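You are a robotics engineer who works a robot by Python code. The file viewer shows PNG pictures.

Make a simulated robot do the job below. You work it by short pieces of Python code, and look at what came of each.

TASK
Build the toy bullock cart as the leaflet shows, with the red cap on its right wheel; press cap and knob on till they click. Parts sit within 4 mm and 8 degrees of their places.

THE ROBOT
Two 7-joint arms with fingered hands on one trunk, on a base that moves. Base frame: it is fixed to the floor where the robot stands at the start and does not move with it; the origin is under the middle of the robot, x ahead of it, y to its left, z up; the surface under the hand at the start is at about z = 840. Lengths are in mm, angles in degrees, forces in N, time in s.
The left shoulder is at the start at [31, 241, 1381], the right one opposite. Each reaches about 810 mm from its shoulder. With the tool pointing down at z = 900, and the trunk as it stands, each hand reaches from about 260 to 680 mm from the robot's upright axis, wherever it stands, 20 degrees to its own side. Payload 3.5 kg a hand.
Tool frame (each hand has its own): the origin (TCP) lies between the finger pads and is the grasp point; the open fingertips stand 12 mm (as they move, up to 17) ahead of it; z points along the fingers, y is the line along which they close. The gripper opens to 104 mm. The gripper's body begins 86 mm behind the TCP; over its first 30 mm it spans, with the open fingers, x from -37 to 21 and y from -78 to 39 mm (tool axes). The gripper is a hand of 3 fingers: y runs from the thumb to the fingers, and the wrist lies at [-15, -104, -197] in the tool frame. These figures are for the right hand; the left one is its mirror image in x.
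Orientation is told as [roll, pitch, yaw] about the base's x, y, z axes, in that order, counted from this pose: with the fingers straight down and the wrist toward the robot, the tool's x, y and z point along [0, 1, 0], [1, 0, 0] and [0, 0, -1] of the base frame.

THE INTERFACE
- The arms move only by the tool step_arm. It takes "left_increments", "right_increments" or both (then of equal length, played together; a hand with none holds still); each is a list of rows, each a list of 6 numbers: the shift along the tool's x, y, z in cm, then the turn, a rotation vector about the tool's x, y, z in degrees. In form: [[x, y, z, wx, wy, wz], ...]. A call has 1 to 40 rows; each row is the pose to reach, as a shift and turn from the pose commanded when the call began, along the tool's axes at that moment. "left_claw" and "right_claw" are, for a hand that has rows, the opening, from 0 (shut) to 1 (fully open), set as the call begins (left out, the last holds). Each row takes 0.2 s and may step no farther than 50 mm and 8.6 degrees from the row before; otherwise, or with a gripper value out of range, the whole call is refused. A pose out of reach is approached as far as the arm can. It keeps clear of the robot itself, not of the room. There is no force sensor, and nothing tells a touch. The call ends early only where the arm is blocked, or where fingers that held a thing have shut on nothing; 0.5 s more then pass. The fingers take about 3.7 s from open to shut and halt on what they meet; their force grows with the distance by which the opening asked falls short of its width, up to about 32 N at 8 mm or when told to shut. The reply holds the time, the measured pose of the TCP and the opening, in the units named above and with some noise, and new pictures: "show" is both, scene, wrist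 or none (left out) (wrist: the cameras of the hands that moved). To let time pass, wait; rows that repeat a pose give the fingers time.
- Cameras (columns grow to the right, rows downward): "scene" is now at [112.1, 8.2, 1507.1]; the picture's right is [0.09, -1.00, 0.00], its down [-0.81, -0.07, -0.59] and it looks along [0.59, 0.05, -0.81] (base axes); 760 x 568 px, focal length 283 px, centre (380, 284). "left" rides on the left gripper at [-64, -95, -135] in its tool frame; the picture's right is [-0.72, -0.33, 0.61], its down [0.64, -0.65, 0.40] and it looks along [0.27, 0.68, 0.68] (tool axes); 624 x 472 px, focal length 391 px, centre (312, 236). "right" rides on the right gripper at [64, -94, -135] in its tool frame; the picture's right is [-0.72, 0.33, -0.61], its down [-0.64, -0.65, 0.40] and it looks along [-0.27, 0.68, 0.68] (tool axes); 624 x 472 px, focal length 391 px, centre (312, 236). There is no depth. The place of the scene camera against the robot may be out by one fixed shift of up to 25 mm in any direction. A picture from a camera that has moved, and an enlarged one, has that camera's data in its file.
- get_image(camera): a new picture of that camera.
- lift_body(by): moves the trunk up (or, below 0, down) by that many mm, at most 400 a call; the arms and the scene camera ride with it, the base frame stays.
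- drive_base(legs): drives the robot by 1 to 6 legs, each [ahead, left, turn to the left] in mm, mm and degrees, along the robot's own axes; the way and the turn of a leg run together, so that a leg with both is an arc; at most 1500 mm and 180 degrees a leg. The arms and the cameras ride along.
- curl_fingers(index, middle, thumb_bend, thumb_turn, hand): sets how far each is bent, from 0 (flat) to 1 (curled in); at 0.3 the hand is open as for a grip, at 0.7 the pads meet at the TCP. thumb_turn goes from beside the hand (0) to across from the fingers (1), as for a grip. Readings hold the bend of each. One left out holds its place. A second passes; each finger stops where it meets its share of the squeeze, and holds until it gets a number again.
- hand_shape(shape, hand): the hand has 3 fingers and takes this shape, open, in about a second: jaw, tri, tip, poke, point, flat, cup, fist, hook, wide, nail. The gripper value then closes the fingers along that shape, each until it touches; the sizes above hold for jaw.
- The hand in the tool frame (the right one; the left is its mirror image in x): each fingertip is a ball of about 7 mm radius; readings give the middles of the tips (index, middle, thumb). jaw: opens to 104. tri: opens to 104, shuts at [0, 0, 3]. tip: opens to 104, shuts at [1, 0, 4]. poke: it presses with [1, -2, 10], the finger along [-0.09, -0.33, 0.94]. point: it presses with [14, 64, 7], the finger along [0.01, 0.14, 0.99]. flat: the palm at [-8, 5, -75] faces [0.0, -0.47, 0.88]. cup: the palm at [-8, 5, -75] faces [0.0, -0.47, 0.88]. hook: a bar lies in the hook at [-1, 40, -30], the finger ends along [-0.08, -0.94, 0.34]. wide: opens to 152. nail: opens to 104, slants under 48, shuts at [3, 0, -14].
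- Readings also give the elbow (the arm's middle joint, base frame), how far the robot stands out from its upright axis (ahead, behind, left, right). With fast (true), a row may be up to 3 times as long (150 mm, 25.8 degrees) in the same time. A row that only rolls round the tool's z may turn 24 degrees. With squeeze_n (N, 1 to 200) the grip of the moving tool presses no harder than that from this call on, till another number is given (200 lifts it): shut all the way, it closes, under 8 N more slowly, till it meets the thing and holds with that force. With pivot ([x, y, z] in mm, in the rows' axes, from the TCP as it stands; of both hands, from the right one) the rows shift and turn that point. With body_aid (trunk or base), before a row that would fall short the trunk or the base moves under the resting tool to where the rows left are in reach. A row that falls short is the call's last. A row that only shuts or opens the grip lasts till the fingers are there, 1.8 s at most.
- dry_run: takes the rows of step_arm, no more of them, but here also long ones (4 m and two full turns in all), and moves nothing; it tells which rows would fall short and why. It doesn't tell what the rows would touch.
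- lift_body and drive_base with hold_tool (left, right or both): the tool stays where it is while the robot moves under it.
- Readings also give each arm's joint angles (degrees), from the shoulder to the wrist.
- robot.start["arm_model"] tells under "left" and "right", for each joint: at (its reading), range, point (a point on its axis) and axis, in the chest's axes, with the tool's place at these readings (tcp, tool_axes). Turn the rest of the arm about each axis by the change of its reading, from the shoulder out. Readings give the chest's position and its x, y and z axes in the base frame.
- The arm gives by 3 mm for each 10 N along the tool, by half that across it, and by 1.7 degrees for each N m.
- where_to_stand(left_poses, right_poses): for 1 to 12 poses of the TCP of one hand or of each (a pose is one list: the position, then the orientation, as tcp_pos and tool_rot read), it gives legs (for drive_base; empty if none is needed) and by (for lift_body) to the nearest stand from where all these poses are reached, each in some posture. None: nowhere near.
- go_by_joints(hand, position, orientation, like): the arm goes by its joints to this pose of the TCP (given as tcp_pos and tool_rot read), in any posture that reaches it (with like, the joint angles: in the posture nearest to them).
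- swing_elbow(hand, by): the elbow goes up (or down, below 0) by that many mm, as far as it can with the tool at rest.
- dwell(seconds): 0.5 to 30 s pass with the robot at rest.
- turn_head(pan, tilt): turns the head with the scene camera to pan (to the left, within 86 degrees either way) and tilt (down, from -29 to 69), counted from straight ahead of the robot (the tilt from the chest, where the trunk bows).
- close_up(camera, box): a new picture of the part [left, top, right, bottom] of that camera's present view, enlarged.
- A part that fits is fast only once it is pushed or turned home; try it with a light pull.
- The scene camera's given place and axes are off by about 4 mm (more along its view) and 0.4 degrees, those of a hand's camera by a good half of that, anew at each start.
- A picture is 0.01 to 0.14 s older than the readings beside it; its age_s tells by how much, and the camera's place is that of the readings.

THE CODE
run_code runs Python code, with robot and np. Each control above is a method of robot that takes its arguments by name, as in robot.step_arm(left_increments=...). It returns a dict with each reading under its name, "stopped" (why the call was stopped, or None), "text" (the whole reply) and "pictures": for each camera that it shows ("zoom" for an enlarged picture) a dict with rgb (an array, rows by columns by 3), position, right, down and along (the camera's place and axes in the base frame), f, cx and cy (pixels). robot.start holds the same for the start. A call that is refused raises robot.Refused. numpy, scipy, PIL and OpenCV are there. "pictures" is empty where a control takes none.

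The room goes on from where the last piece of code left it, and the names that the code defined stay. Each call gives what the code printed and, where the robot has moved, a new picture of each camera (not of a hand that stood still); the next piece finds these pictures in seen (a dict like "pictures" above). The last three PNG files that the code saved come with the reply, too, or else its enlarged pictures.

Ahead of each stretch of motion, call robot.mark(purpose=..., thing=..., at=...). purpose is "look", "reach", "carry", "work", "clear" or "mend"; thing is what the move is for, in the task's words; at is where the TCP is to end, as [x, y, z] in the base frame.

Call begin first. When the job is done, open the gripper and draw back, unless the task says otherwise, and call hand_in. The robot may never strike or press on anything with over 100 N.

Request:
begin()

```text
The code runs in /workdir/runs/start0.
time_s: 0.0
left_tcp_pos: [371.4, 175.6, 1124.8]
left_tool_rot: [0.0, 0.0, 0.1]
left_finger_gap: 103.5
left_shape: jaw
left_bend: [0.3, 0.3, 0.3, 0.97]
left_fingertips: [[-5.9, 58.3, 3.3], [10.8, 59.0, 4.5], [-0.2, -58.6, 2.2]]
left_joint angles: [18.3, 18.1, -22.4, 141.2, 8.6, -115.0, 31.2]
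left_elbow: [138.4, 323.6, 1110.8]
right_tcp_pos: [458.7, -189.9, 1178.0]
right_tool_rot: [0.0, 0.0, -0.1]
right_finger_gap: 103.5
right_shape: jaw
right_bend: [0.3, 0.3, 0.3, 0.97]
right_fingertips: [[6.4, 58.0, 2.9], [-11.0, 58.9, 3.7], [-0.6, -59.5, 2.4]]
right_joint angles: [36.0, 15.6, -17.7, 123.5, 15.5, -115.1, 25.7]
right_elbow: [219.9, -313.4, 1157.1]
trunk travel left (down, up): [-476.0, 278.0]
robot x, y, heading: [3.1, 1.5, -0.2]
stands out: [535.0, 240.0, 390.0, 377.0]
chest position: [10.3, 0.2, 1381.4]
chest axes: [[0.9996, 0.0, -0.0298], [0.0, 1.0, 0.0], [0.0298, 0.0, 0.9996]]
head pan, tilt: [5.3, 54.0]
at 0 s; pictures: scene, right, left
```

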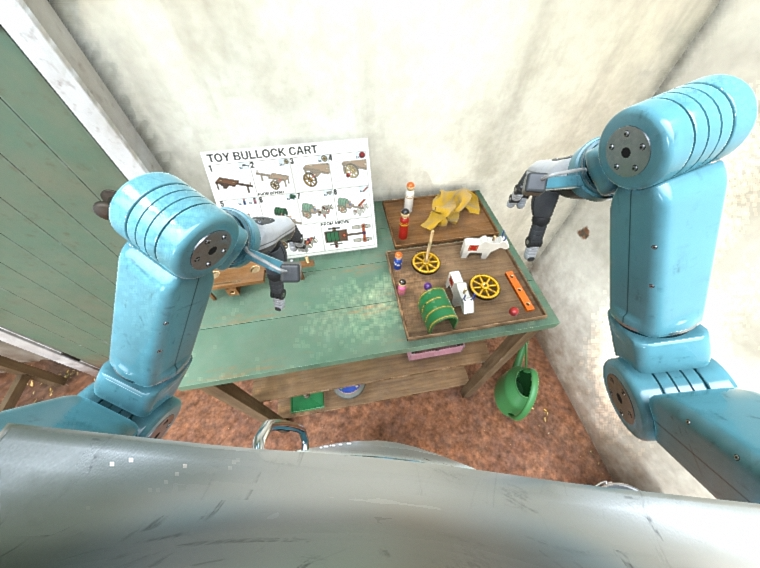

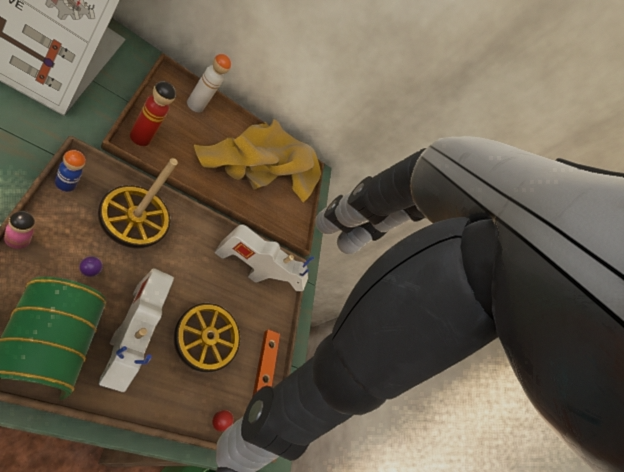

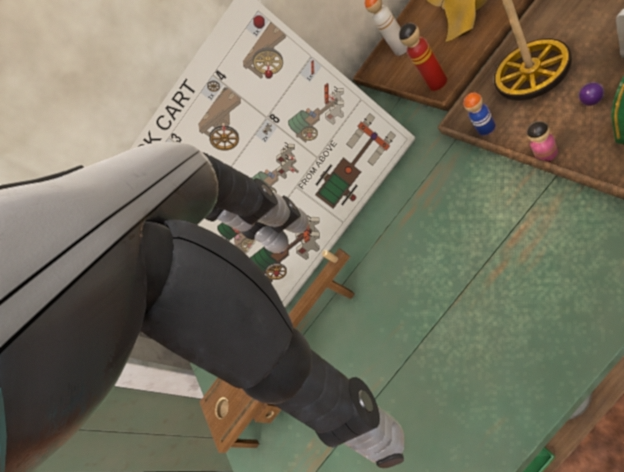

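```python
from PIL import Image
import os
def save(p,name):
    Image.fromarray(p['rgb'].astype(np.uint8)).save(name)
r=robot.close_up(camera='scene',box=[195,130,385,272]); save(r['pictures']['zoom'],'a.png'); print(r['text']); print({k:v for k,v in r['pictures']['zoom'].items() if k!='rgb'}, r['pictures']['zoom']['rgb'].shape)
r=robot.close_up(camera='scene',box=[380,175,570,345]); save(r['pictures']['zoom'],'b.png')
r=robot.close_up(camera='scene',box=[190,220,330,325]); save(r['pictures']['zoom'],'c.png')
print(robot.start.keys())
print(robot.start['arm_model'])
```

```text
4.00 times; it has an f, cx and cy of its own
{'position': array([ 112.1,    8.2, 1507.1]), 'right': array([ 0.0921, -0.9957,  0.    ]), 'down': array([-0.8057, -0.0745, -0.5877]), 'along': array([ 0.5852,  0.0541, -0.8091]), 'f': 1131.3, 'cx': 740.0, 'cy': 616.0, 'age_s': 0.026} (568, 760, 3)
dict_keys(['stopped', 'text', 'time_s', 'left_tcp_pos', 'left_tool_rot', 'left_finger_gap', 'left_shape', 'left_bend', 'left_fingertips', 'left_joint angles', 'left_elbow', 'right_tcp_pos', 'right_tool_rot', 'right_finger_gap', 'right_shape', 'right_bend', 'right_fingertips', 'right_joint angles', 'right_elbow', 'trunk travel left (down, up)', 'robot x, y, heading', 'stands out', 'chest position', 'chest axes', 'head pan, tilt', 'pictures', 'arm_model'])
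{'left': {'at': [18.28, 18.08, -22.42, 141.24, 8.62, -115.04, 31.18], 'range': [[-66.0, 170.0], [-23.0, 147.0], [-147.0, 147.0], [2.0, 144.0], [-164.0, 164.0], [-115.0, 115.0], [-172.0, 172.0]], 'point': [[20.0, 173.5, 0.0], [20.0, 240.5, 0.0], [47.0, 268.6, -81.7], [136.2, 323.7, -267.1], [192.4, 279.4, -206.8], [256.8, 190.6, -52.5], [291.2, 190.6, -95.4]], 'axis': [[0.0, -1.0, 0.0], [0.9495, 0.0, 0.3137], [-0.2982, -0.3104, 0.9026], [-0.2722, -0.8787, -0.3921], [-0.3402, 0.469, -0.815], [-0.404, -0.8556, -0.3237], [-0.6253, 0.0, 0.7804]], 'slides': [False, False, False, False, False, False, False], 'tcp': [367.1, 175.5, -246.5], 'tool_axes': [[0.0, 1.0, 0.0], [0.9996, 0.0, 0.0298], [0.0298, 0.0, -0.9996]]}, 'right': {'at': [36.0, 15.6, -17.74, 123.47, 15.47, -115.14, 25.74], 'range': [[-66.0, 170.0], [-23.0, 147.0], [-147.0, 147.0], [2.0, 144.0], [-164.0, 164.0], [-115.0, 115.0], [-172.0, 172.0]], 'point': [[20.0, -173.5, 0.0], [20.0, -240.5, 0.0], [71.2, -264.9, -70.5], [214.3, -313.2, -220.8], [273.8, -280.0, -156.7], [344.0, -205.6, 2.6], [378.4, -205.6, -40.4]], 'axis': [[0.0, -1.0, 0.0], [-0.809, 0.0, -0.5878], [0.5661, -0.269, -0.7792], [0.0959, -0.9174, 0.3863], [0.3708, 0.3931, 0.8414], [0.3389, -0.9008, 0.2715], [0.6253, 0.0, -0.7804]], 'slides': [False, False, False, False, False, False, False], 'tcp': [454.3, -190.5, -191.5], 'tool_axes': [[0.0001, 1.0, 0.0], [0.9996, -0.0001, 0.0297], [0.0297, 0.0, -0.9996]]}}
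at 0 s; pictures: a.png, b.png, c.png
```

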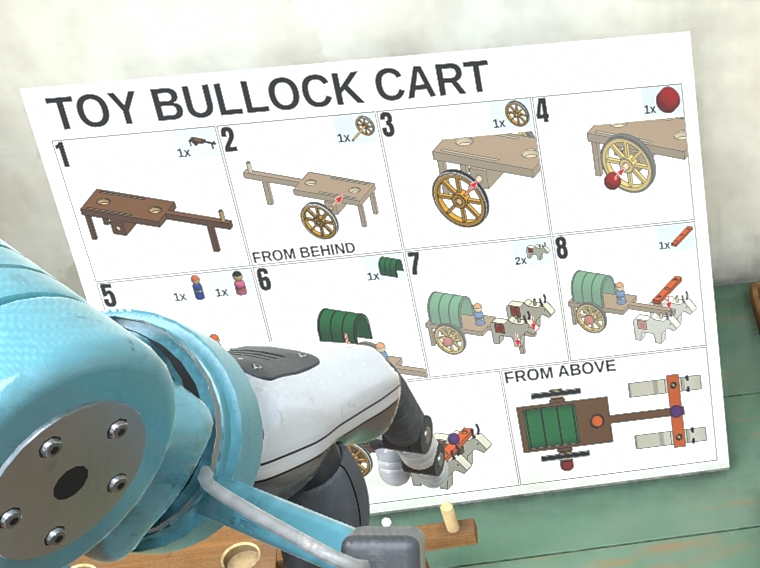

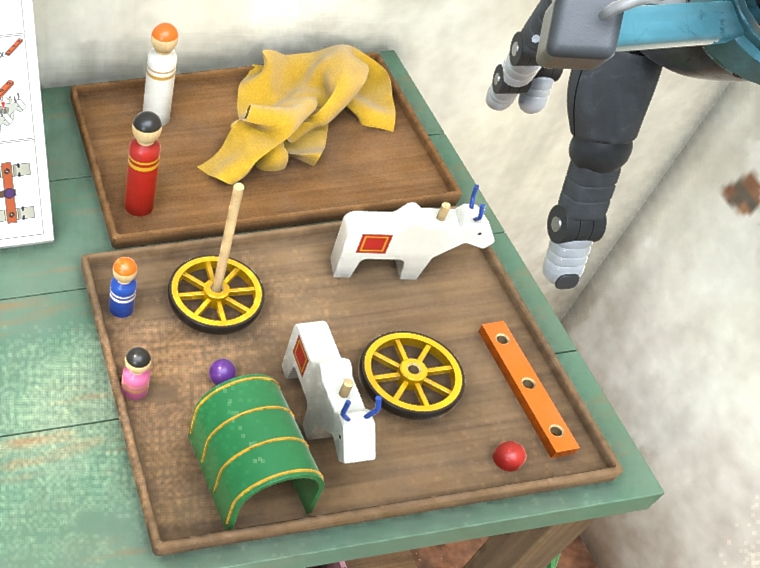

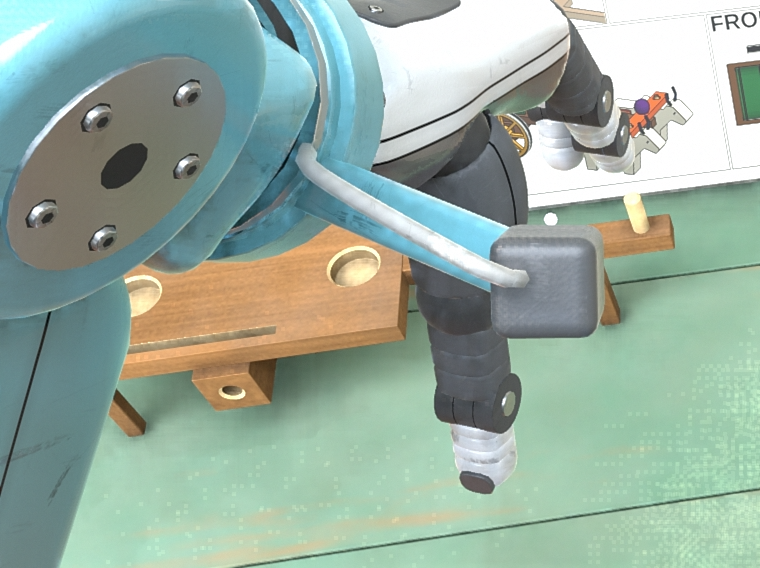

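```python
def zoom(cam,box,name):
    r=robot.close_up(camera=cam,box=[float(b) for b in box]); p=r['pictures']['zoom']; save(p,name); return p
z1=zoom('scene',[245,150,330,214],'a.png')
z2=zoom('scene',[295,180,385,250],'b.png')
z3=zoom('left',[190,50,430,310],'c.png')
print(z1['f'],z2['f'],z3['f'])
```

```text
2510.2 2295.0 710.0
at 0 s; pictures: a.png, b.png, c.png
```

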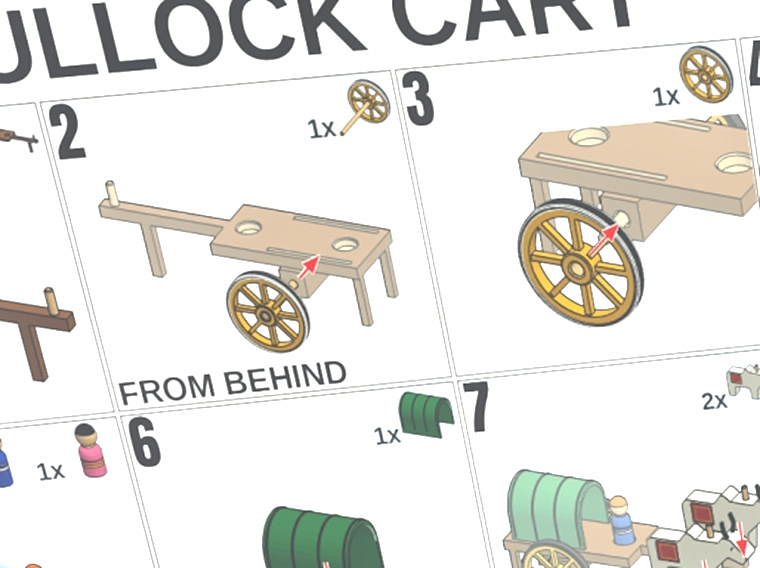

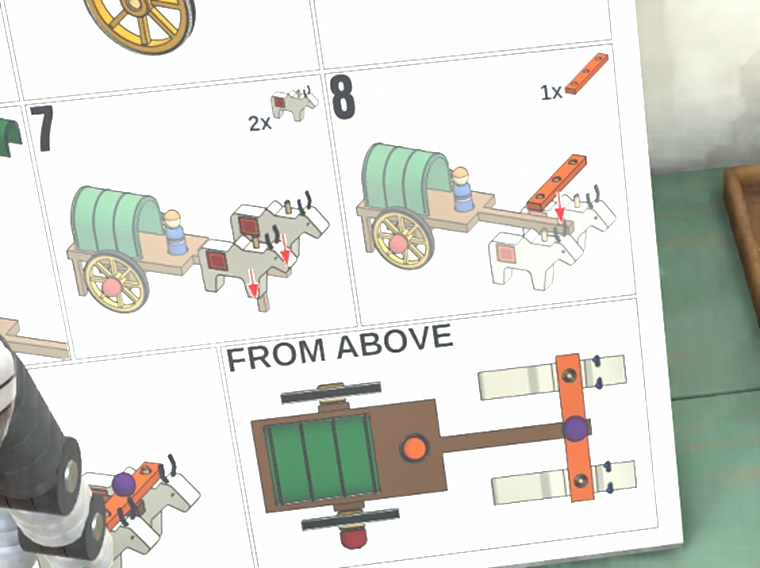

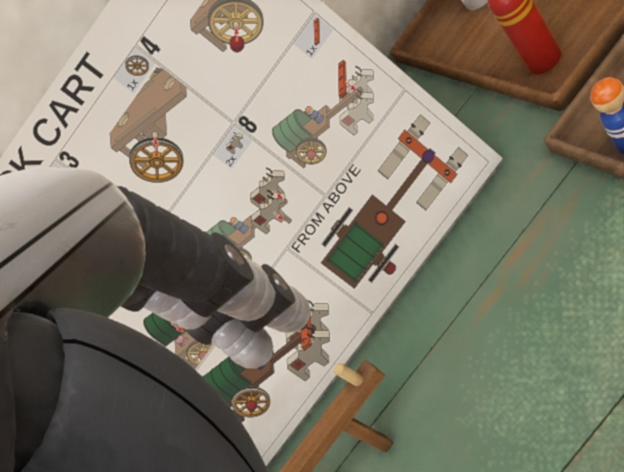

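```python
import numpy as np, cv2
from scipy.spatial.transform import Rotation as Rot, Slerp
from scipy.optimize import least_squares
np.set_printoptions(precision=1,suppress=True,linewidth=150)
def ray(p,u,v):
    d=np.array(p['along'])+np.array(p['right'])*(u-p['cx'])/p['f']+np.array(p['down'])*(v-p['cy'])/p['f']
    return np.array(p['position'],float),d/np.linalg.norm(d)
def onz(p,u,v,z):
    o,d=ray(p,u,v); return o+d*(z-o[2])/d[2]
def proj(p,X):
    X=np.asarray(X,float)-np.array(p['position']); zz=X@np.array(p['along'])
    return np.stack([p['cx']+p['f']*(X@np.array(p['right']))/zz,p['cy']+p['f']*(X@np.array(p['down']))/zz],-1)
def tri(*obs):
    A=np.zeros((3,3));b=np.zeros(3);rs=[]
    for p,u,v in obs:
        o,d=ray(p,u,v);M=np.eye(3)-np.outer(d,d);A+=M;b+=M@o;rs.append((o,M))
    X=np.linalg.solve(A,b)
    return X,[round(float(np.linalg.norm(M@(X-o))),1) for o,M in rs]
S0=robot.start['pictures']['scene'];R0=robot.start['pictures']['right'];L0=robot.start['pictures']['left']
Zt=zoom('scene',[380,175,570,345],'t.png')
Zc=zoom('scene',[190,220,330,325],'t.png')
print('axle top',tri((Zt,238,187),(R0,174,162)))
print('purple',tri((Zt,222,371),(R0,91,266),(L0,591,93)))
print('red',tri((Zt,509,455),(R0,223,421)))
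print('wheel2',tri((Zt,413,369),(R0,211,337)))
print('blue head',tri((Zt,125,268),(R0,74,160),(L0,473,101)))
print('pink head',tri((Zt,138,359),(R0,22,222),(L0,539,132)))
print('peg top',tri((Zc,632,199),(L0,327,254)))
print('front leg foot',tri((Zc,613,323),(L0,351,296)))
for n,(u,v) in dict(tablecorner_nr=(558,323),table_fr=(478,188),table_nl=(182,389),leaf_br=(378,247),leaf_b=(290,259)).items(): print(n,onz(S0,u,v,840))
print('rear leg',onz(Zc,135,434,840))
zoom('left',[180,230,400,472],'a.png');zoom('right',[0,130,200,300],'b.png');zoom('right',[80,210,340,450],'c.png')
```

```text
axle top (array([ 635.6,  -79.9, 1007.5]), [11.8, 11.8])
purple (array([560. , -83.2, 871.3]), [14.2, 9.5, 6.8])
red (array([ 477. , -275.8,  934. ]), [3.4, 3.4])
wheel2 (array([ 533.1, -215.7,  948.3]), [7.2, 7.2])
blue head (array([628.2,   1.3, 909.3]), [16.1, 9.8, 6.9])
pink head (array([543.4, -13.8, 900.4]), [15.0, 9.2, 7.4])
peg top (array([643.5, 271.6, 863.5]), [13.2, 13.2])
front leg foot (array([ 256.9,   96.9, 1295.9]), [6.3, 6.3])
tablecorner_nr [ 510.8 -428.6  840. ]
table_fr [1086.7 -282.5  840. ]
table_nl [256.  478.1 840. ]
leaf_br [740.7  72.8 840. ]
leaf_b [664.6 340.9 840. ]
rear leg [496.1 508.2 840. ]
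at 0 s; pictures: a.png, b.png, c.png
```

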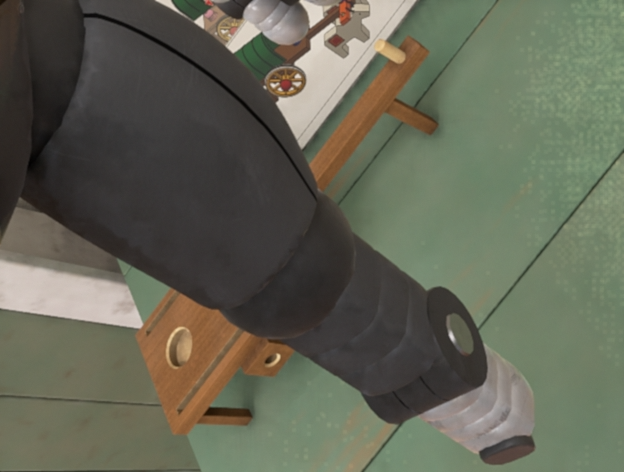

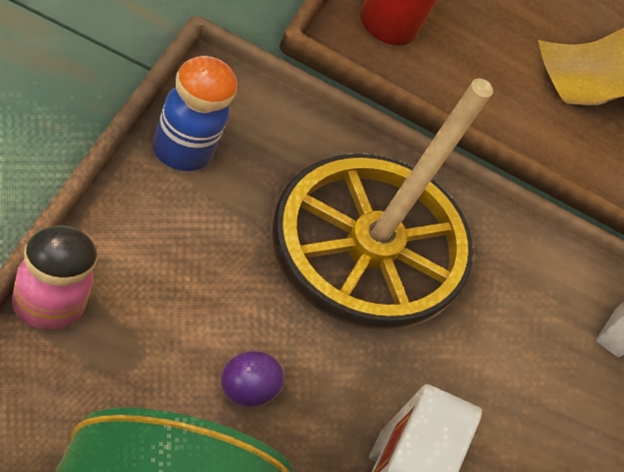

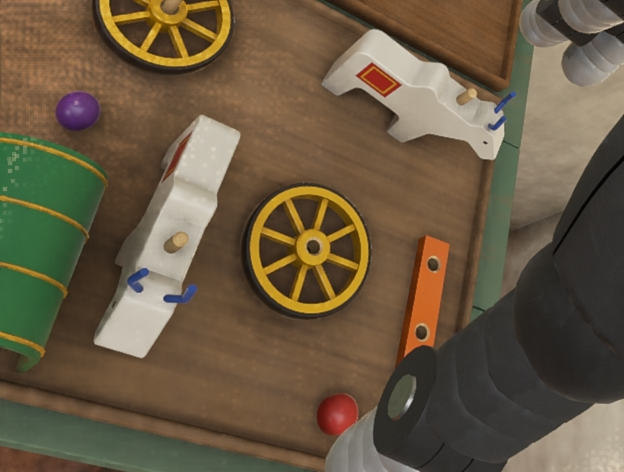

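```python
Ra=zoom('right',[0,40,280,290],'a.png')
La=zoom('left',[350,0,624,206],'b.png')
Sa=zoom('scene',[360,175,470,300],'c.png')
for p in (R0,L0): print({k:v for k,v in p.items() if k!='rgb'})
```

```text
{'position': array([ 363.6, -126.1, 1312.8]), 'right': array([ 0.3, -0.7,  0.6]), 'down': array([-0.7, -0.6, -0.4]), 'along': array([ 0.7, -0.3, -0.7]), 'f': 391.1, 'cx': 312.0, 'cy': 236.0, 'age_s': 0.046}
{'position': array([ 275.9,  113.1, 1259.3]), 'right': array([-0.3, -0.7, -0.6]), 'down': array([-0.7,  0.6, -0.4]), 'along': array([ 0.7,  0.3, -0.7]), 'f': 391.1, 'cx': 312.0, 'cy': 236.0, 'age_s': 0.035}
at 0 s; pictures: a.png, b.png, c.png
```

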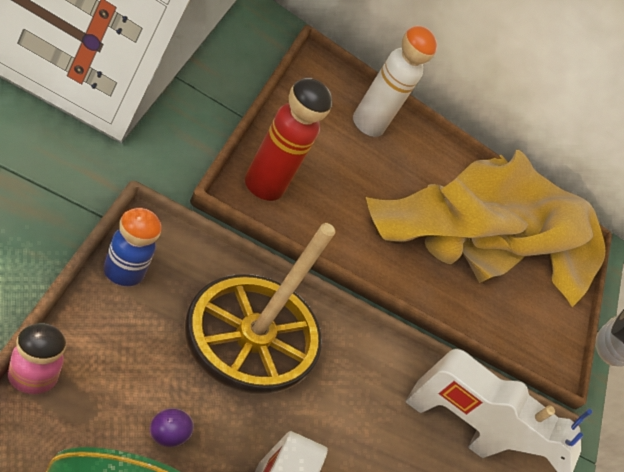

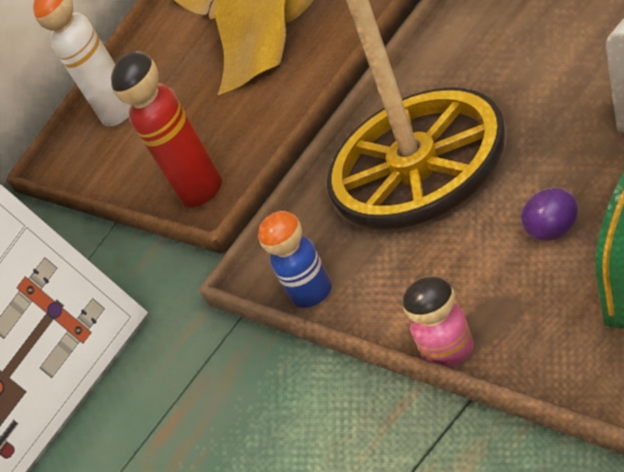

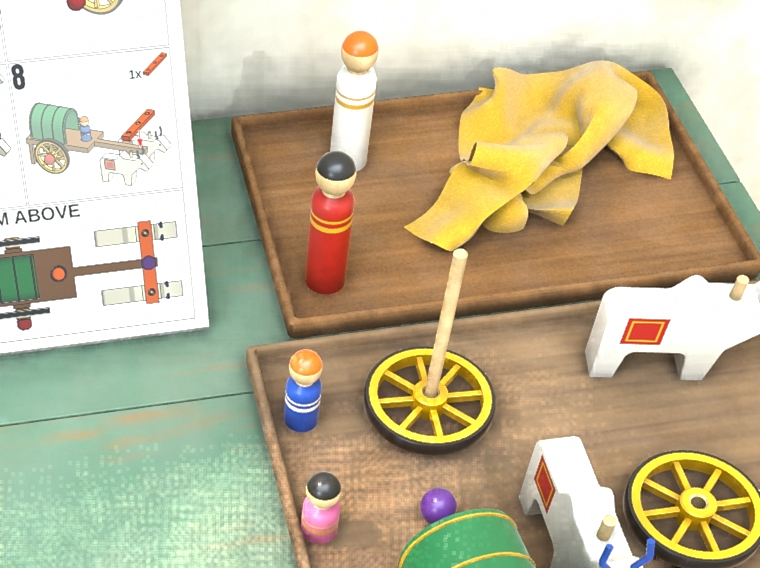

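```python
np.set_printoptions(precision=2,suppress=True,linewidth=150)
C={'purple':[(Sa,438.5,505.5),(Ra,171.5,427),(La,549.5,214)],
'bluehead':[(Sa,306,367),(Ra,139.5,228),(La,281,233.5)],
'pinkhead':[(Sa,323.5,490),(Ra,41.5,344),(La,430,301)],
'redhead':[(Sa,336,173),(Ra,310,100.5),(La,135,78.5)],
'whitehead':[(Sa,359.5,51.5),(Ra,419.5,45)],
'leafcorner':[(Sa,209,326),(Ra,121,140),(La,147,314)],
'leafknob':[(Sa,149.5,262.5),(Ra,92,42),(La,54,309.5)],
'axletop':[(Sa,460,255),(Ra,328,229)],
'axlebase':[(Sa,430.5,392),(Ra,260,328),(La,409,150)],
'clothtip':[(Sa,405,229),(Ra,366,197),(La,218,93)],
'red':[(Zt,509,455.5),(R0,223,421)],
'wheel2':[(Zt,413,369),(R0,211,337)],
'peg':[(Zc,632,199),(L0,327,254)]}
for k,v in C.items():
    if len(v)==3: print(k,tri(*v[1:]))
def adj(p,s,w=(0,0,0)):
    q=dict(p); R=Rot.from_rotvec(np.radians(w)).as_matrix()
    q['position']=np.array(p['position'])+s
    for k in('right','down','along'): q[k]=R@np.array(p[k])
    return q
def res(x):
    out=[]
    for k,v in C.items():
        ob=[(adj(v[0][0],x[:3],x[3:6]),)+v[0][1:]]+v[1:]
        X,_=tri(*ob)
        for p,u,w in ob:
            o,d=ray(p,u,w); out+=list((X-o)-d*((X-o)@d))
    return np.r_[out,x[3:6]/0.4*0.7]
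s=least_squares(res,np.zeros(6)); print(s.x, np.abs(s.fun).max())
SH=s.x
for k,v in C.items():
    print(k,tri((adj(v[0][0],SH[:3],SH[3:]),)+v[0][1:],*v[1:]))
```

```text
purple (array([561.02, -86.76, 854.07]), [2.2, 2.2])
bluehead (array([627.26,  -0.09, 895.87]), [1.8, 1.8])
pinkhead (array([543.2 , -15.59, 885.63]), [1.8, 1.8])
redhead (array([755.69,  -9.99, 940.09]), [1.0, 1.0])
leafcorner (array([704.98,  67.5 , 842.68]), [1.0, 1.0])
leafknob (array([717.67, 108.08, 886.89]), [1.0, 1.0])
axlebase (array([647.94, -82.19, 857.66]), [1.9, 1.9])
clothtip (array([814.49, -65.71, 845.75]), [1.7, 1.7])
[-16.7   -0.99 -14.32  -0.57   0.15   0.15] 2.106068378874852
purple (array([561.11, -87.3 , 853.55]), [1.0, 2.0, 2.6])
bluehead (array([627.21,  -0.3 , 895.83]), [0.4, 1.6, 1.9])
pinkhead (array([543.16, -15.89, 884.91]), [1.0, 1.4, 2.3])
redhead (array([755.86, -10.02, 940.19]), [0.4, 1.2, 0.9])
whitehead (array([892.54, -21.35, 935.7 ]), [0.9, 0.9])
leafcorner (array([704.92,  67.4 , 842.74]), [0.2, 0.9, 1.0])
leafknob (array([717.72, 108.28, 886.58]), [0.5, 0.9, 1.2])
axletop (array([646.28, -82.31, 979.56]), [0.1, 0.1])
axlebase (array([647.98, -82.39, 857.57]), [0.4, 1.8, 2.0])
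clothtip (array([814.26, -65.79, 845.53]), [0.7, 1.4, 2.0])
red (array([ 498.78, -309.1 ,  859.47]), [0.4, 0.4])
wheel2 (array([ 567.64, -242.06,  868.67]), [1.5, 1.5])
peg (array([522.33, 217.61, 983.38]), [0.8, 0.8])
at 0 s; pictures: none, as the robot has not moved
```

```python
def sc(p): return adj(p,SH[:3],SH[3:])
print('front foot',onz(sc(Zc),613,323,840),onz(L0,351,296,840))
print('rear foot',onz(sc(Zc),135,434,840),onz(L0,257,444,840))
for n,(u,v) in dict(tablecorner_nr=(558,323),table_fr=(478,188),table_nl=(182,389),leaf_br=(378,247),leaf_b=(290,259)).items(): print(n,onz(sc(S0),u,v,840))
for z in (900,910,920,930,940,950):
    print(z,'peg',onz(sc(Zc),632,199,z),'pegbase',onz(sc(Zc),641,229,z),'fh',onz(sc(Zc),354,266,z),'rh',onz(sc(Zc),135,294,z),'corner',onz(sc(Zc),399,326,z))
for z in (880,890,900): print(onz(sc(Zc),232,392,z))
for n,(u,v) in dict(a=(83,259),b=(155,551),c=(620,472)).items(): print(n,onz(sc(Zt),u,v,852))
zoom('scene',[200,150,290,218],'a.png');zoom('scene',[320,145,385,195],'b.png');
```

```text
front foot [557.22 266.41 840.  ] [564.17 267.78 840.  ]
rear foot [464.86 486.7  840.  ] [474.52 482.52 840.  ]
tablecorner_nr [ 486.99 -427.82  840.  ]
table_fr [1048.71 -281.34  840.  ]
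table_nl [232.24 457.48 840.  ]
leaf_br [706.6   65.37 840.  ]
leaf_b [629.74 325.43 840.  ]
900 peg [593.2  252.91 900.  ] pegbase [574.04 243.5  900.  ] fh [536.14 378.24 900.  ] rh [508.37 477.49 900.  ] corner [502.58 343.96 900.  ]
910 peg [584.8  248.76 910.  ] pegbase [565.96 239.51 910.  ] fh [528.7  371.98 910.  ] rh [501.41 469.55 910.  ] corner [495.71 338.28 910.  ]
920 peg [576.4  244.62 920.  ] pegbase [557.89 235.53 920.  ] fh [521.27 365.72 920.  ] rh [494.44 461.62 920.  ] corner [488.84 332.6  920.  ]
930 peg [568.   240.47 930.  ] pegbase [549.81 231.54 930.  ] fh [513.83 359.46 930.  ] rh [487.47 453.69 930.  ] corner [481.97 326.92 930.  ]
940 peg [559.61 236.33 940.  ] pegbase [541.74 227.55 940.  ] fh [506.39 353.2  940.  ] rh [480.51 445.75 940.  ] corner [475.1  321.23 940.  ]
950 peg [551.21 232.18 950.  ] pegbase [533.66 223.57 950.  ] fh [498.96 346.94 950.  ] rh [473.54 437.82 950.  ] corner [468.24 315.55 950.  ]
[469.86 421.59 880.  ]
[463.75 414.83 890.  ]
[457.64 408.07 900.  ]
a [675.21  37.56 852.  ]
b [394.9  -38.47 852.  ]
c [ 497.14 -396.08  852.  ]
at 0 s; pictures: a.png, b.png
```

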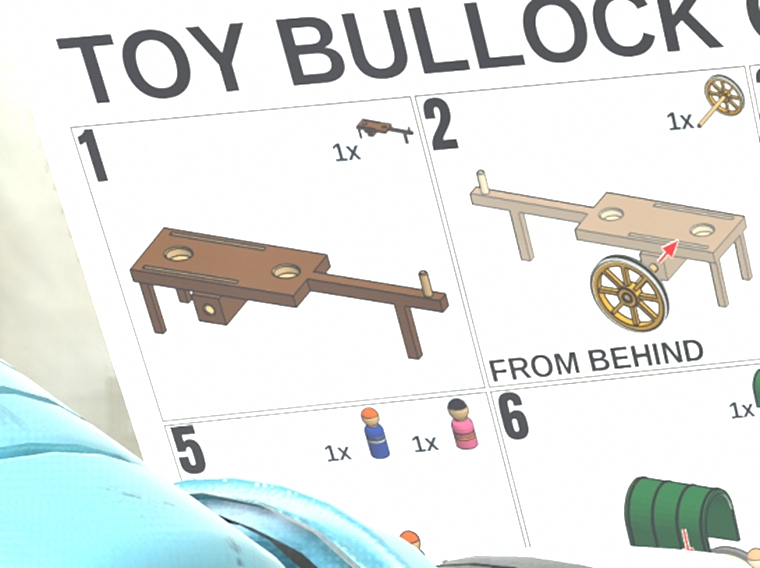

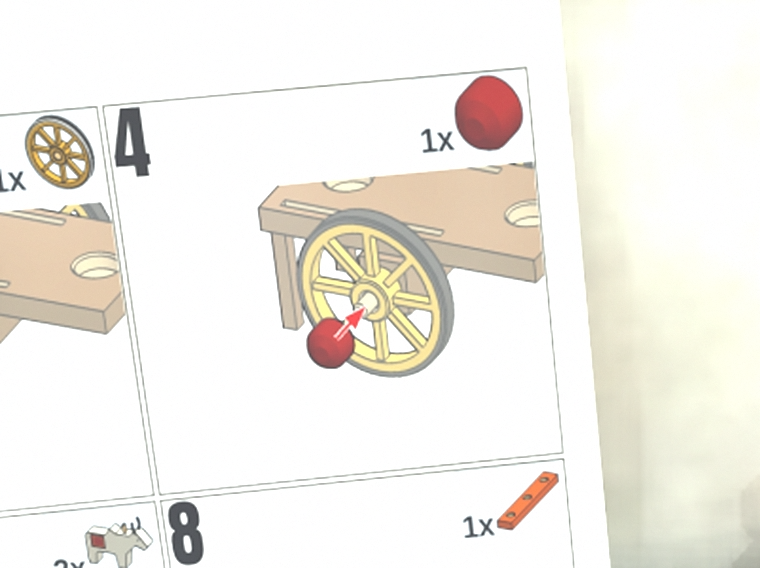

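```python
Sw=sc(zoom('scene',[455,260,545,328],'a.png'))
Rw=zoom('right',[160,290,300,440],'b.png')
Sl=sc(zoom('scene',[318,212,378,257],'c.png'))
```

```text
at 0 s; pictures: a.png, b.png, c.png
```

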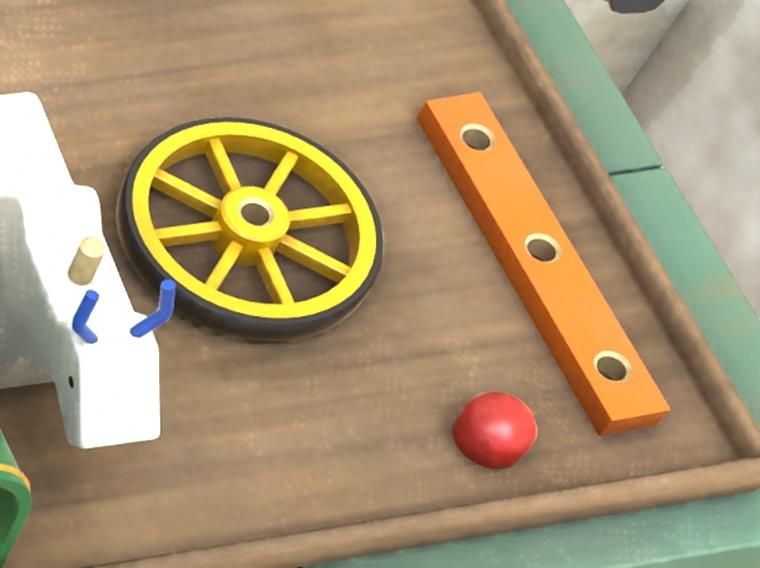

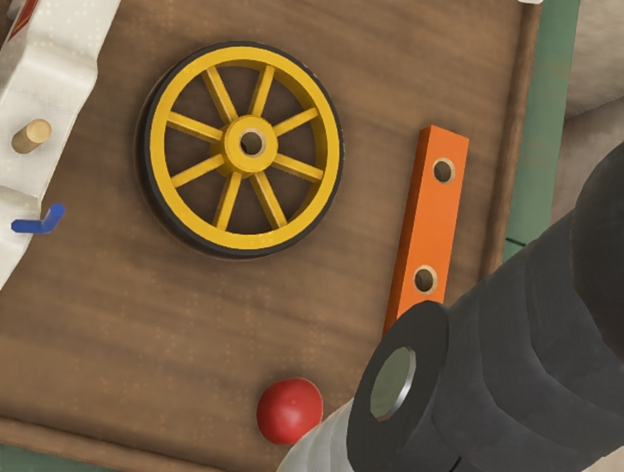

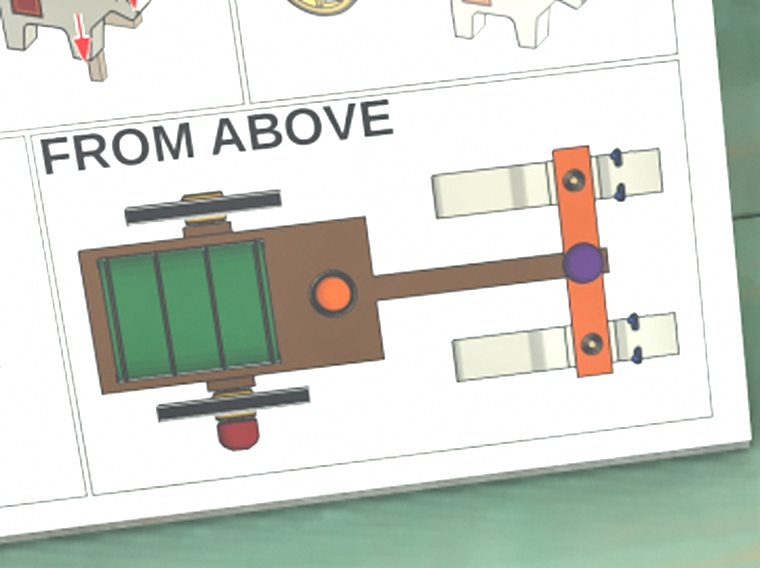

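```python
for n,a,b in [('hub',(255,210),(252,143)),('y1',(478,137),(443.5,171)),('y2',(542.5,248),(425,279)),('cap',(495,430),(290,411)),('pegB',(91,248),(39,132)),('yc1',(427,100),(431,125)),('yc2',(481,92),(469,138))]:
    print(n,tri((Sw,*a),(Rw,*b)))
for z in (853,856):
    P=[onz(Sw,u,v,z) for u,v in[(478,137),(542.5,248),(613,366)]]; print(P,np.linalg.norm(P[0]-P[1]),np.linalg.norm(P[2]-P[1]))
    P=[onz(Sw,u,v,z) for u,v in[(427,100),(481,92),(670,410),(611,419)]]; print([np.linalg.norm(P[i]-P[i-1]) for i in range(4)])
print('wheel',np.linalg.norm(onz(Rw,143,150,864)-onz(Rw,345,146,864)),np.linalg.norm(onz(Sw,121,205,864)-onz(Sw,384,236,864)))
# leaflet plane
A=np.array([704.92,67.4,842.74]);B=onz(Sl,0,537,842.74);K=np.array([717.72,108.28,886.58])
e1=(A-B)/np.linalg.norm(A-B);n=np.cross(e1,K-A);n/=np.linalg.norm(n);e2=np.cross(n,e1);print(e1,e2,np.degrees(np.arctan2(e1[1],e1[0])))
s=6
uu,vv=np.meshgrid(np.arange(1000),np.arange(600))
X=A+((uu-1000)/s)[...,None]*e1+((600-vv)/s)[...,None]*e2
m=proj(Sl,X).astype(np.float32)
Image.fromarray(cv2.remap(Sl['rgb'],m[...,0],m[...,1],cv2.INTER_CUBIC)).save('a.png')
def onplane(p,u,v,P,n):
    o,d=ray(p,u,v); return o+d*((P-o)@n)/(d@n)
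print('leaf top',onplane(sc(S0),200,152,A,n),onplane(sc(S0),368,138,A,n))
```

```text
hub (array([ 568.64, -241.65,  869.14]), [0.7, 0.7])
y1 (array([ 609.2 , -320.76,  866.4 ]), [0.2, 0.2])
y2 (array([ 567.43, -335.19,  863.27]), [0.1, 0.1])
cap (array([ 499.67, -310.08,  857.46]), [0.0, 0.0])
pegB (array([ 505.35, -168.52,  927.88]), [0.4, 0.4])
yc1 (array([ 621.83, -305.37,  868.41]), [0.4, 0.4])
yc2 (array([ 629.69, -325.53,  865.6 ]), [0.2, 0.2])
[array([ 620.22, -327.51,  853.  ]), array([ 575.13, -340.65,  853.  ]), array([ 530.44, -354.32,  853.  ])] 46.96289524624546 46.73237777494271
[np.float64(129.94832245706382), np.float64(20.11939154771291), np.float64(130.2239979016752), np.float64(20.035454411991257)]
[array([ 617.76, -325.94,  856.  ]), array([ 572.88, -339.02,  856.  ]), array([ 528.4 , -352.63,  856.  ])] 46.7426794508247 46.513242909222505
[np.float64(129.3389760135911), np.float64(20.025048816289978), np.float64(129.61335877624597), np.float64(19.941505273914977)]
wheel 83.34616869037283 84.65810855366512
[ 0.28 -0.96  0.  ] [0.46 0.13 0.88] -73.89167684945427
leaf top [ 726.77  512.47 1110.67] [ 843.48  106.73 1109.86]
at 0 s; pictures: a.png
```

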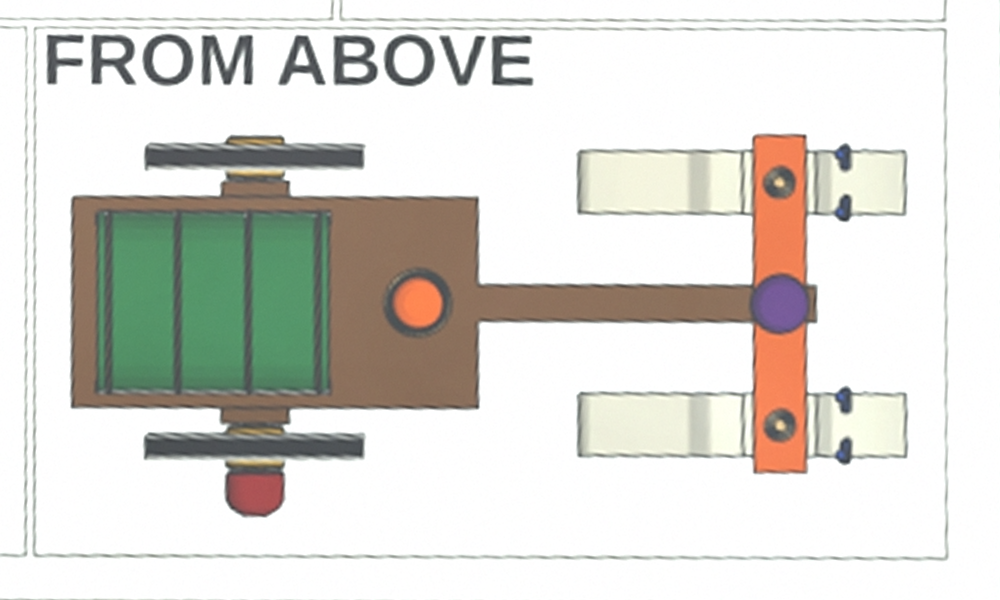

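```python
RB=np.array([[0,1,0],[1,0,0],[0,0,-1.]]).T
def RPY(r,p,y): return Rot.from_euler('xyz',[r,p,y],degrees=True).as_matrix()@RB
def toRPY(R): return Rot.from_matrix(R@RB.T).as_euler('xyz',degrees=True)
def rot(ax,deg): 
    ax=np.array(ax,float); return Rot.from_rotvec(ax/np.linalg.norm(ax)*np.radians(deg)).as_matrix()
TH=16.1
U=np.array([np.cos(np.radians(TH)),np.sin(np.radians(TH)),0]);V=np.array([-U[1],U[0],0]);Z=np.array([0,0,1.])
def T(u,v,z): return u*U+v*V+z*Z
def uv(P): return np.array([P@U,P@V,P[2]])
AM=robot.start['arm_model']
def fk(h,q,full=False):
    m=AM[h];R=np.eye(3);t=np.zeros(3);pts=[]
    for i in range(7):
        p=np.array(m['point'][i]);Ri=rot(m['axis'][i],q[i]-m['at'][i])
        pts.append(R@p+t)
        t=t+R@(p-Ri@p);R=R@Ri
    P=R@np.array(m['tcp'])+t;Rt=R@np.array(m['tool_axes']).T
    return (P,Rt,pts) if full else (P,Rt)
def ik(h,P,R,chest,q0=None,w=0.02):
    cp,cR=chest;m=AM[h];lo,hi=np.array(m['range']).T
    Pl=cR.T@(P-cp);Rl=cR.T@R
    q0=np.clip(np.array(m['at'] if q0 is None else q0,float),lo+.5,hi-.5)
    def f(q):
        p,r=fk(h,q);return np.r_[p-Pl,np.degrees(Rot.from_matrix(r@Rl.T).as_rotvec())*3,w*(q-q0)]
    s=least_squares(f,q0,bounds=(lo,hi),max_nfev=60)
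    return s.x,np.linalg.norm(s.fun[:6])
def chest_at(u,v,head,dz): 
    Rz=rot(Z,head);return T(u,v,1381.4+dz)+Rz@np.array([8,0,0]),Rz@rot([0,1,0],1.7)
def down(yaw): return RPY(0,0,yaw+TH)
Rside=lambda yaw: down(yaw)@rot([1,0,0],90)   # test sign below
print(Rside(-90))
parts=dict(axle=[647,-82,960],w2=[572,-243,855],cap=[500,-310,855],blue=[627,0,870],pink=[543,-16,865],can=[490,-95,880],B=[535,-165,900],A=[680,-240,900],yoke=[575,-340,850],knob=[561,-87,853])
for k,p in parts.items(): print(k,uv(np.array(p,float)))
r=robot.where_to_stand(left_poses=[[520,365,910,0,0,16]],right_poses=[[647,-82,960,0,0,16],[572,-243,855,0,0,16],[500,-310,855,0,0,16],[680,-240,900,0,0,10],[575,-340,850,0,0,106],list(T(480,165,930))+[0,0,30]])
print(r['text'])
```

```text
[[ 0.96  0.   -0.28]
 [ 0.28 -0.    0.96]
 [ 0.   -1.   -0.  ]]
axle [ 598.88 -258.21  960.  ]
w2 [ 482.18 -392.09  855.  ]
cap [ 394.42 -436.5   855.  ]
blue [ 602.41 -173.88  870.  ]
pink [ 517.27 -165.95  865.  ]
can [ 444.44 -227.16  880.  ]
B [ 468.26 -306.89  900.  ]
A [ 586.77 -419.16  900.  ]
yoke [ 458.16 -486.12  850.  ]
knob [ 514.87 -239.16  853.  ]
legs: [[0.0, 0.0, 15.0]]
by: -400.0
at 0 s; pictures: scene
```

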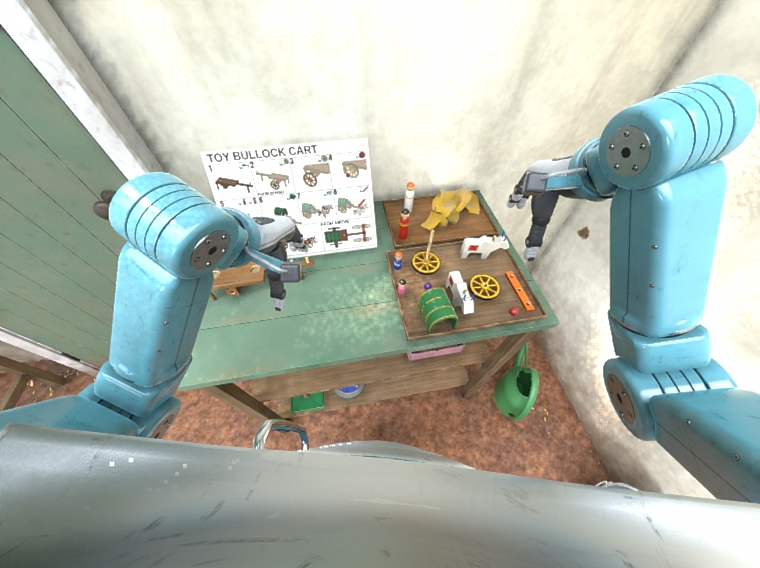

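```python
def best(h,P,R,ch,n=6):
    rng=np.random.default_rng(0);out=[]
    lo,hi=np.array(AM[h]['range']).T
    for i in range(n):
        q0=np.array(AM[h]['at']) if i==0 else np.array([rng.uniform(0,80),rng.uniform(10,70),rng.uniform(-70,0),rng.uniform(40,120),rng.uniform(-100,100),rng.uniform(-90,60),rng.uniform(-150,150)])
        q,e=ik(h,P,R,ch,q0)
        out.append((e,q))
        if e<1: return q.round(),round(e,1)
    e,q=min(out,key=lambda a:a[0]);return q.round(),round(e,1)
RP=dict(axle=(T(599,-258,965),down(20)),axleput=(T(440,0,965),down(40)),w2=(T(482,-392,855),down(0)),cap=(T(394,-436,855),down(20)),blue=(T(602,-174,875),down(0)),pink=(T(517,-166,870),down(0)),
 pinkput=(T(480,170,940),down(30)),can=(T(444,-227,880),down(95)),canput=(T(480,150,950),down(0)),B=(T(468,-307,900),down(90)),B2=(T(468,-307,900),down(-90)),Bput=(T(430,-30,900),down(180)),Bput2=(T(430,-30,900),down(0)),A=(T(587,-419,900),down(-5)),Aput=(T(530,-30,900),down(0)),yoke=(T(458,-486,850),down(90)),yokeput=(T(480,-70,930),down(90)))
LP=dict(cart=(T(603,205,912),down(0)),side=(T(505,27,904),Rside(90)),sideup=(T(505,27,1040),Rside(90)),side2=(T(490,57,904),Rside(125)),put=(T(480,70,912),down(0)),B=(T(468,-307,900),down(-90)),Bput=(T(430,-30,900),down(0)))
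for st in [(50,0,TH,-150)]:
    ch=chest_at(*st);print(st)
    for k,(P,R) in RP.items(): print('R',k,*best('right',P,R,ch))
    for k,(P,R) in LP.items(): print('L',k,*best('left',P,R,ch))
```

```text
(50, 0, 16.1, -150)
R axle [ 38.  22.  -9.  94.  33. -89.  -6.] 0.0
R axleput [  31.    5.  -39.  120.   21. -100.   13.] 0.0
R w2 [  3.  27.  12. 108.  30. -76.  -2.] 0.0
R cap [ -6.  22.  35. 111.  49. -87. -39.] 0.0
R blue [ 32.  12. -24.  90.   9. -79.  24.] 0.0
R pink [ 19.  16. -25. 111.   5. -86.  29.] 0.0
R pinkput [ 40. -20. -50.  81.   2. -86.  27.] 0.0
R can [  23.   22.   -5.   97.   64. -109.  -72.] 0.0
R canput [  43.  -23.  -56.   78.   -9. -100.   57.] 0.0
R B [  28.   27.    4.   87.   65. -113.  -78.] 0.0
R B2 [  22.   -9.    1.  105.  -53. -115.   65.] 0.0
R Bput [  62.    2.  -66.   62.   86. -115. -119.] 0.1
R Bput2 [  20.    5.  -48.  119.  -11. -103.   45.] 0.0
R A [ 28.  31.   1.  86.  28. -76.   1.] 0.0
R Aput [ 31.   0. -40.  99.  -5. -93.  39.] 0.0
R yoke [  39.   39.    7.   44.   58. -110. -115.] 0.1
R yokeput [  36.    8.  -21.   95.   55. -103.  -51.] 0.0
L cart [ 34.  15. -20.  94.  13. -84.  21.] 0.0
L side [  26.  -18.   20.   84.   30. -110.   89.] 0.0
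L sideup [  33.   -5.    2.   99.   54. -115.  122.] 0.0
L side2 [  1. -23.  11. 114.  27. -89. 113.] 0.0
L put [  24.    6.  -38.  116.   -5. -100.   37.] 0.0
L B [ 70. -23. -90.  45.  85. -39. -27.] 40.9
L Bput [  22.   -5.  -52.  110.  -16. -103.   47.] 0.0
at 0 s; pictures: none, as the robot has not moved
```

```python
def margin(h,P,R,ch,verbose=False):
    cp,cR=ch;sg=1 if h=='left' else -1
    W=cR.T@(P+R@np.array([15*sg,-104,-197.])-cp);a=cR.T@R@np.array([0,.602,.799]);S=np.array([20,240.5*sg,0])
    d=np.linalg.norm(W-S);l1,l2=302.9,279.8
    if d>580: return (575-d)/2
    e=(W-S)/d;x=(l1*l1-l2*l2+d*d)/(2*d);r=np.sqrt(l1*l1-x*x)
    n1=-Z+e*e[2];n1/=np.linalg.norm(n1);n2=np.cross(e,n1)*sg
    ph=np.radians(np.arange(-20,95,5))[:,None]
    nn=np.cos(ph)*n1+np.sin(ph)*n2
    a1=np.arctan2(r,x)+np.radians(5.5);a2=np.arctan2(r,d-x)+np.radians(5.9)
    up=np.cos(a1)*e+np.sin(a1)*nn;fo=np.cos(a2)*e-np.sin(a2)*nn
    j2=np.degrees(np.arcsin(up[:,1]*sg));j4=np.degrees(a1+a2);j6=np.degrees(np.arccos(fo@a))
    m=np.minimum(np.minimum(j2+10,115-j6),min(144-j4,(575-d)/2))
    i=m.argmax()
    return (round(m[i]),int(np.degrees(ph[i,0])),round(j2[i]),round(j4),round(j6[i]),round(d)) if verbose else m[i]
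def poses(hd,pu,pv,wu,wv,sy):
    H=rot(Z,hd)@U;Lf=np.cross(Z,H);peg=T(pu,pv,0);ax=peg-202*H
    o=[('right','axle',T(599,-258,965),down(20)),('right','axleput',T(wu,wv,1000),down(40)),('right','w2',T(482,-392,855),down(0)),('right','cap',T(394,-436,855),down(20)),('right','blue',T(602,-174,875),down(0)),
    ('right','pinkput',ax-38*H+Z*950,down(40)),('right','can',T(444,-227,950),down(95)),('right','canput',ax-16*H+Z*980,down(hd-270)),('right','B',T(468,-307,990),down(90)),('right','Bput',peg-47*Lf-40*H+Z*950,down(hd-90)),
    ('right','A',T(587,-419,900),down(-5)),('right','Aput',peg+47*Lf-40*H+Z*950,down(hd-270)),('right','yoke',T(458,-486,850),down(90)),('right','yokeput',peg+Z*950,down(hd-180)),
    ('left','cart',T(603,205,912),down(0)),('left','put',ax+65*H+Z*950,down(hd-270))]
    Rs=Rside(sy);P=T(wu,wv,904)-65*Rs[:,0]-27*Rs[:,2]
    o+=[('left','side',P,Rs),('left','sideup',P+Z*125,Rs)]
    return o
from scipy.optimize import differential_evolution
def cost(x):
    ch=chest_at(*x[:4]);m=np.array([margin(h,P,R,ch) for h,k,P,R in poses(*x[4:])]);return np.log(np.exp(-m/4).sum())*4
s=differential_evolution(cost,[(0,70),(-100,100),(0,35),(-250,0),(215,275),(440,520),(-60,0),(400,460),(-60,100),(60,130)],seed=0,maxiter=40,popsize=10,polish=False)
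print(s.x,s.fun)
ch=chest_at(*s.x[:4])
for h,k,P,R in poses(*s.x[4:]): print(h,k,margin(h,P,R,ch,True))
```

```text
[  53.91    1.06   33.74 -130.33  273.92  484.25  -58.96  453.06   97.99  122.13] -12.297605450626937
right axle (32, 45, 47, 112, 80, 374)
right axleput (23, 65, 26, 121, 91, 336)
right w2 (27, 29, 17, 117, 74, 353)
right cap (30, 50, 20, 114, 71, 363)
right blue (36, 45, 37, 108, 78, 389)
right pinkput (24, 80, 14, 100, 74, 417)
right can (26, 59, 56, 118, 86, 349)
right canput (16, 85, 6, 99, 99, 421)
right B (36, 80, 74, 108, 76, 386)
right Bput (22, 90, 31, 89, 93, 454)
right A (44, 45, 43, 100, 70, 417)
right Aput (25, 85, 41, 119, 89, 343)
right yoke (23, 75, 63, 61, 90, 530)
right yokeput (32, 50, 42, 112, 83, 372)
left cart (24, 85, 14, 69, 53, 512)
left put (20, 80, 10, 103, 84, 407)
left side (48, 85, 38, 91, 25, 448)
left sideup (38, 45, 30, 106, 66, 394)
at 0 s; pictures: none, as the robot has not moved
```

```python
for st in [(3,0,16,-130),(3,0,24,-130),(30,0,22,-130),(30,0,22,-80),(30,0,22,-180)]:
    ch=chest_at(*st);print(st)
    print([(k,)+margin(h,P,R,ch,True)[:2] if margin(h,P,R,ch)>-2 else (k,margin(h,P,R,ch)) for h,k,P,R in poses(262,470,-55,440,50,110)])
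print(onz(sc(S0),380,441,250),onz(sc(S0),380,441,350),onz(sc(S0),380,441,600))
for z in (150,250,350): print(z,uv(onz(sc(S0),380,400,z)),uv(onz(sc(S0),466,384,z)))
print(uv(onz(sc(S0),467,398,0)))
zoom('scene',[240,380,520,500],'a.png');
```

```text
(3, 0, 16, -130)
[('axle', 43, 50), ('axleput', 28, 85), ('w2', 49, 45), ('cap', 44, 40), ('blue', 36, 70), ('pinkput', np.float64(-3.184936388601077)), ('can', 50, 90), ('canput', np.float64(-12.433662141768238)), ('B', 42, 90), ('Bput', 5, 85), ('A', 32, 14), ('Aput', 24, 85), ('yoke', np.float64(-12.248471117407064)), ('yokeput', 42, 90), ('cart', 43, 75), ('put', 38, 80), ('side', 54, 75), ('sideup', 39, 40)]
(3, 0, 24, -130)
[('axle', 56, 75), ('axleput', 32, 65), ('w2', 42, 40), ('cap', 39, 40), ('blue', 52, 90), ('pinkput', 9, 85), ('can', 47, 85), ('canput', -1, 85), ('B', 44, 90), ('Bput', 18, 90), ('A', 45, 35), ('Aput', 31, 90), ('yoke', np.float64(-2.0988069719893474)), ('yokeput', 47, 65), ('cart', 27, 59), ('put', 31, 85), ('side', 46, 90), ('sideup', 48, 65)]
(30, 0, 22, -130)
[('axle', 50, 65), ('axleput', 29, 59), ('w2', 38, 35), ('cap', 36, 35), ('blue', 52, 90), ('pinkput', 8, 80), ('can', 42, 80), ('canput', np.float64(-2.1849328213358383)), ('B', 45, 90), ('Bput', 21, 90), ('A', 54, 59), ('Aput', 29, 90), ('yoke', 5, 20), ('yokeput', 42, 59), ('cart', 39, 90), ('put', 35, 85), ('side', 53, 90), ('sideup', 38, 40)]
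(30, 0, 22, -80)
[('axle', 54, 65), ('axleput', 31, 59), ('w2', 45, 50), ('cap', 43, 50), ('blue', 49, 90), ('pinkput', 6, 80), ('can', 46, 80), ('canput', np.float64(-3.0537012011842517)), ('B', 48, 90), ('Bput', 19, 85), ('A', 44, 35), ('Aput', 31, 90), ('yoke', np.float64(-4.872578666910954)), ('yokeput', 46, 65), ('cart', 35, 75), ('put', 34, 80), ('side', 48, 85), ('sideup', 43, 50)]
(30, 0, 22, -180)
[('axle', 48, 70), ('axleput', 28, 70), ('w2', 32, 25), ('cap', 30, 35), ('blue', 50, 85), ('pinkput', 8, 85), ('can', 39, 80), ('canput', -2, 90), ('B', 42, 90), ('Bput', 18, 90), ('A', 55, 75), ('Aput', 25, 90), ('yoke', 13, 55), ('yokeput', 39, 59), ('cart', 41, 90), ('put', 35, 85), ('side', 46, 59), ('sideup', 35, 40)]
[243.05   9.23 250.  ] [231.17   9.06 350.  ] [201.47   8.66 600.  ]
150 [407.8  -91.85 150.  ] [ 404.28 -500.56  150.  ]
250 [384.41 -86.46 250.  ] [ 381.15 -464.74  250.  ]
350 [361.01 -81.08 350.  ] [ 358.01 -428.92  350.  ]
[ 371.97 -534.22    0.  ]
at 0 s; pictures: a.png
```

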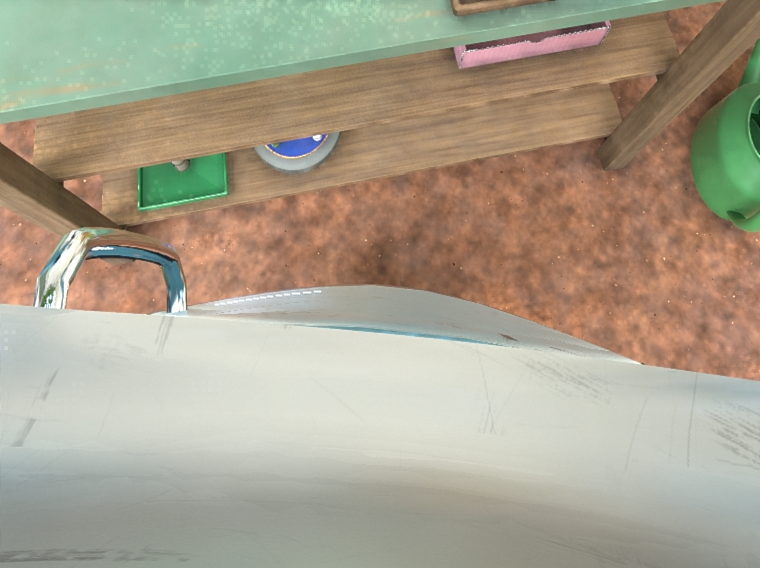

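```python
zoom('scene',[230,400,330,475],'a.png');zoom('scene',[560,440,680,530],'b.png')
for z in (0,200,400,600,800,1000): print(z,onz(sc(S0),280,424,z),onz(sc(S0),305,448,z),onz(sc(S0),615,484,z))
```

```text
0 [298.13 492.32   0.  ] [211.72 348.78   0.  ] [  207.04 -1020.74     0.  ]
200 [270.97 427.32 200.  ] [196.13 303.02 200.  ] [ 192.08 -883.02  200.  ]
400 [243.81 362.33 400.  ] [180.55 257.26 400.  ] [ 177.13 -745.29  400.  ]
600 [216.64 297.33 600.  ] [164.97 211.49 600.  ] [ 162.17 -607.57  600.  ]
800 [189.48 232.34 800.  ] [149.38 165.73 800.  ] [ 147.21 -469.85  800.  ]
1000 [ 162.32  167.34 1000.  ] [ 133.8   119.96 1000.  ] [ 132.25 -332.13 1000.  ]
at 0 s; pictures: a.png, b.png
```

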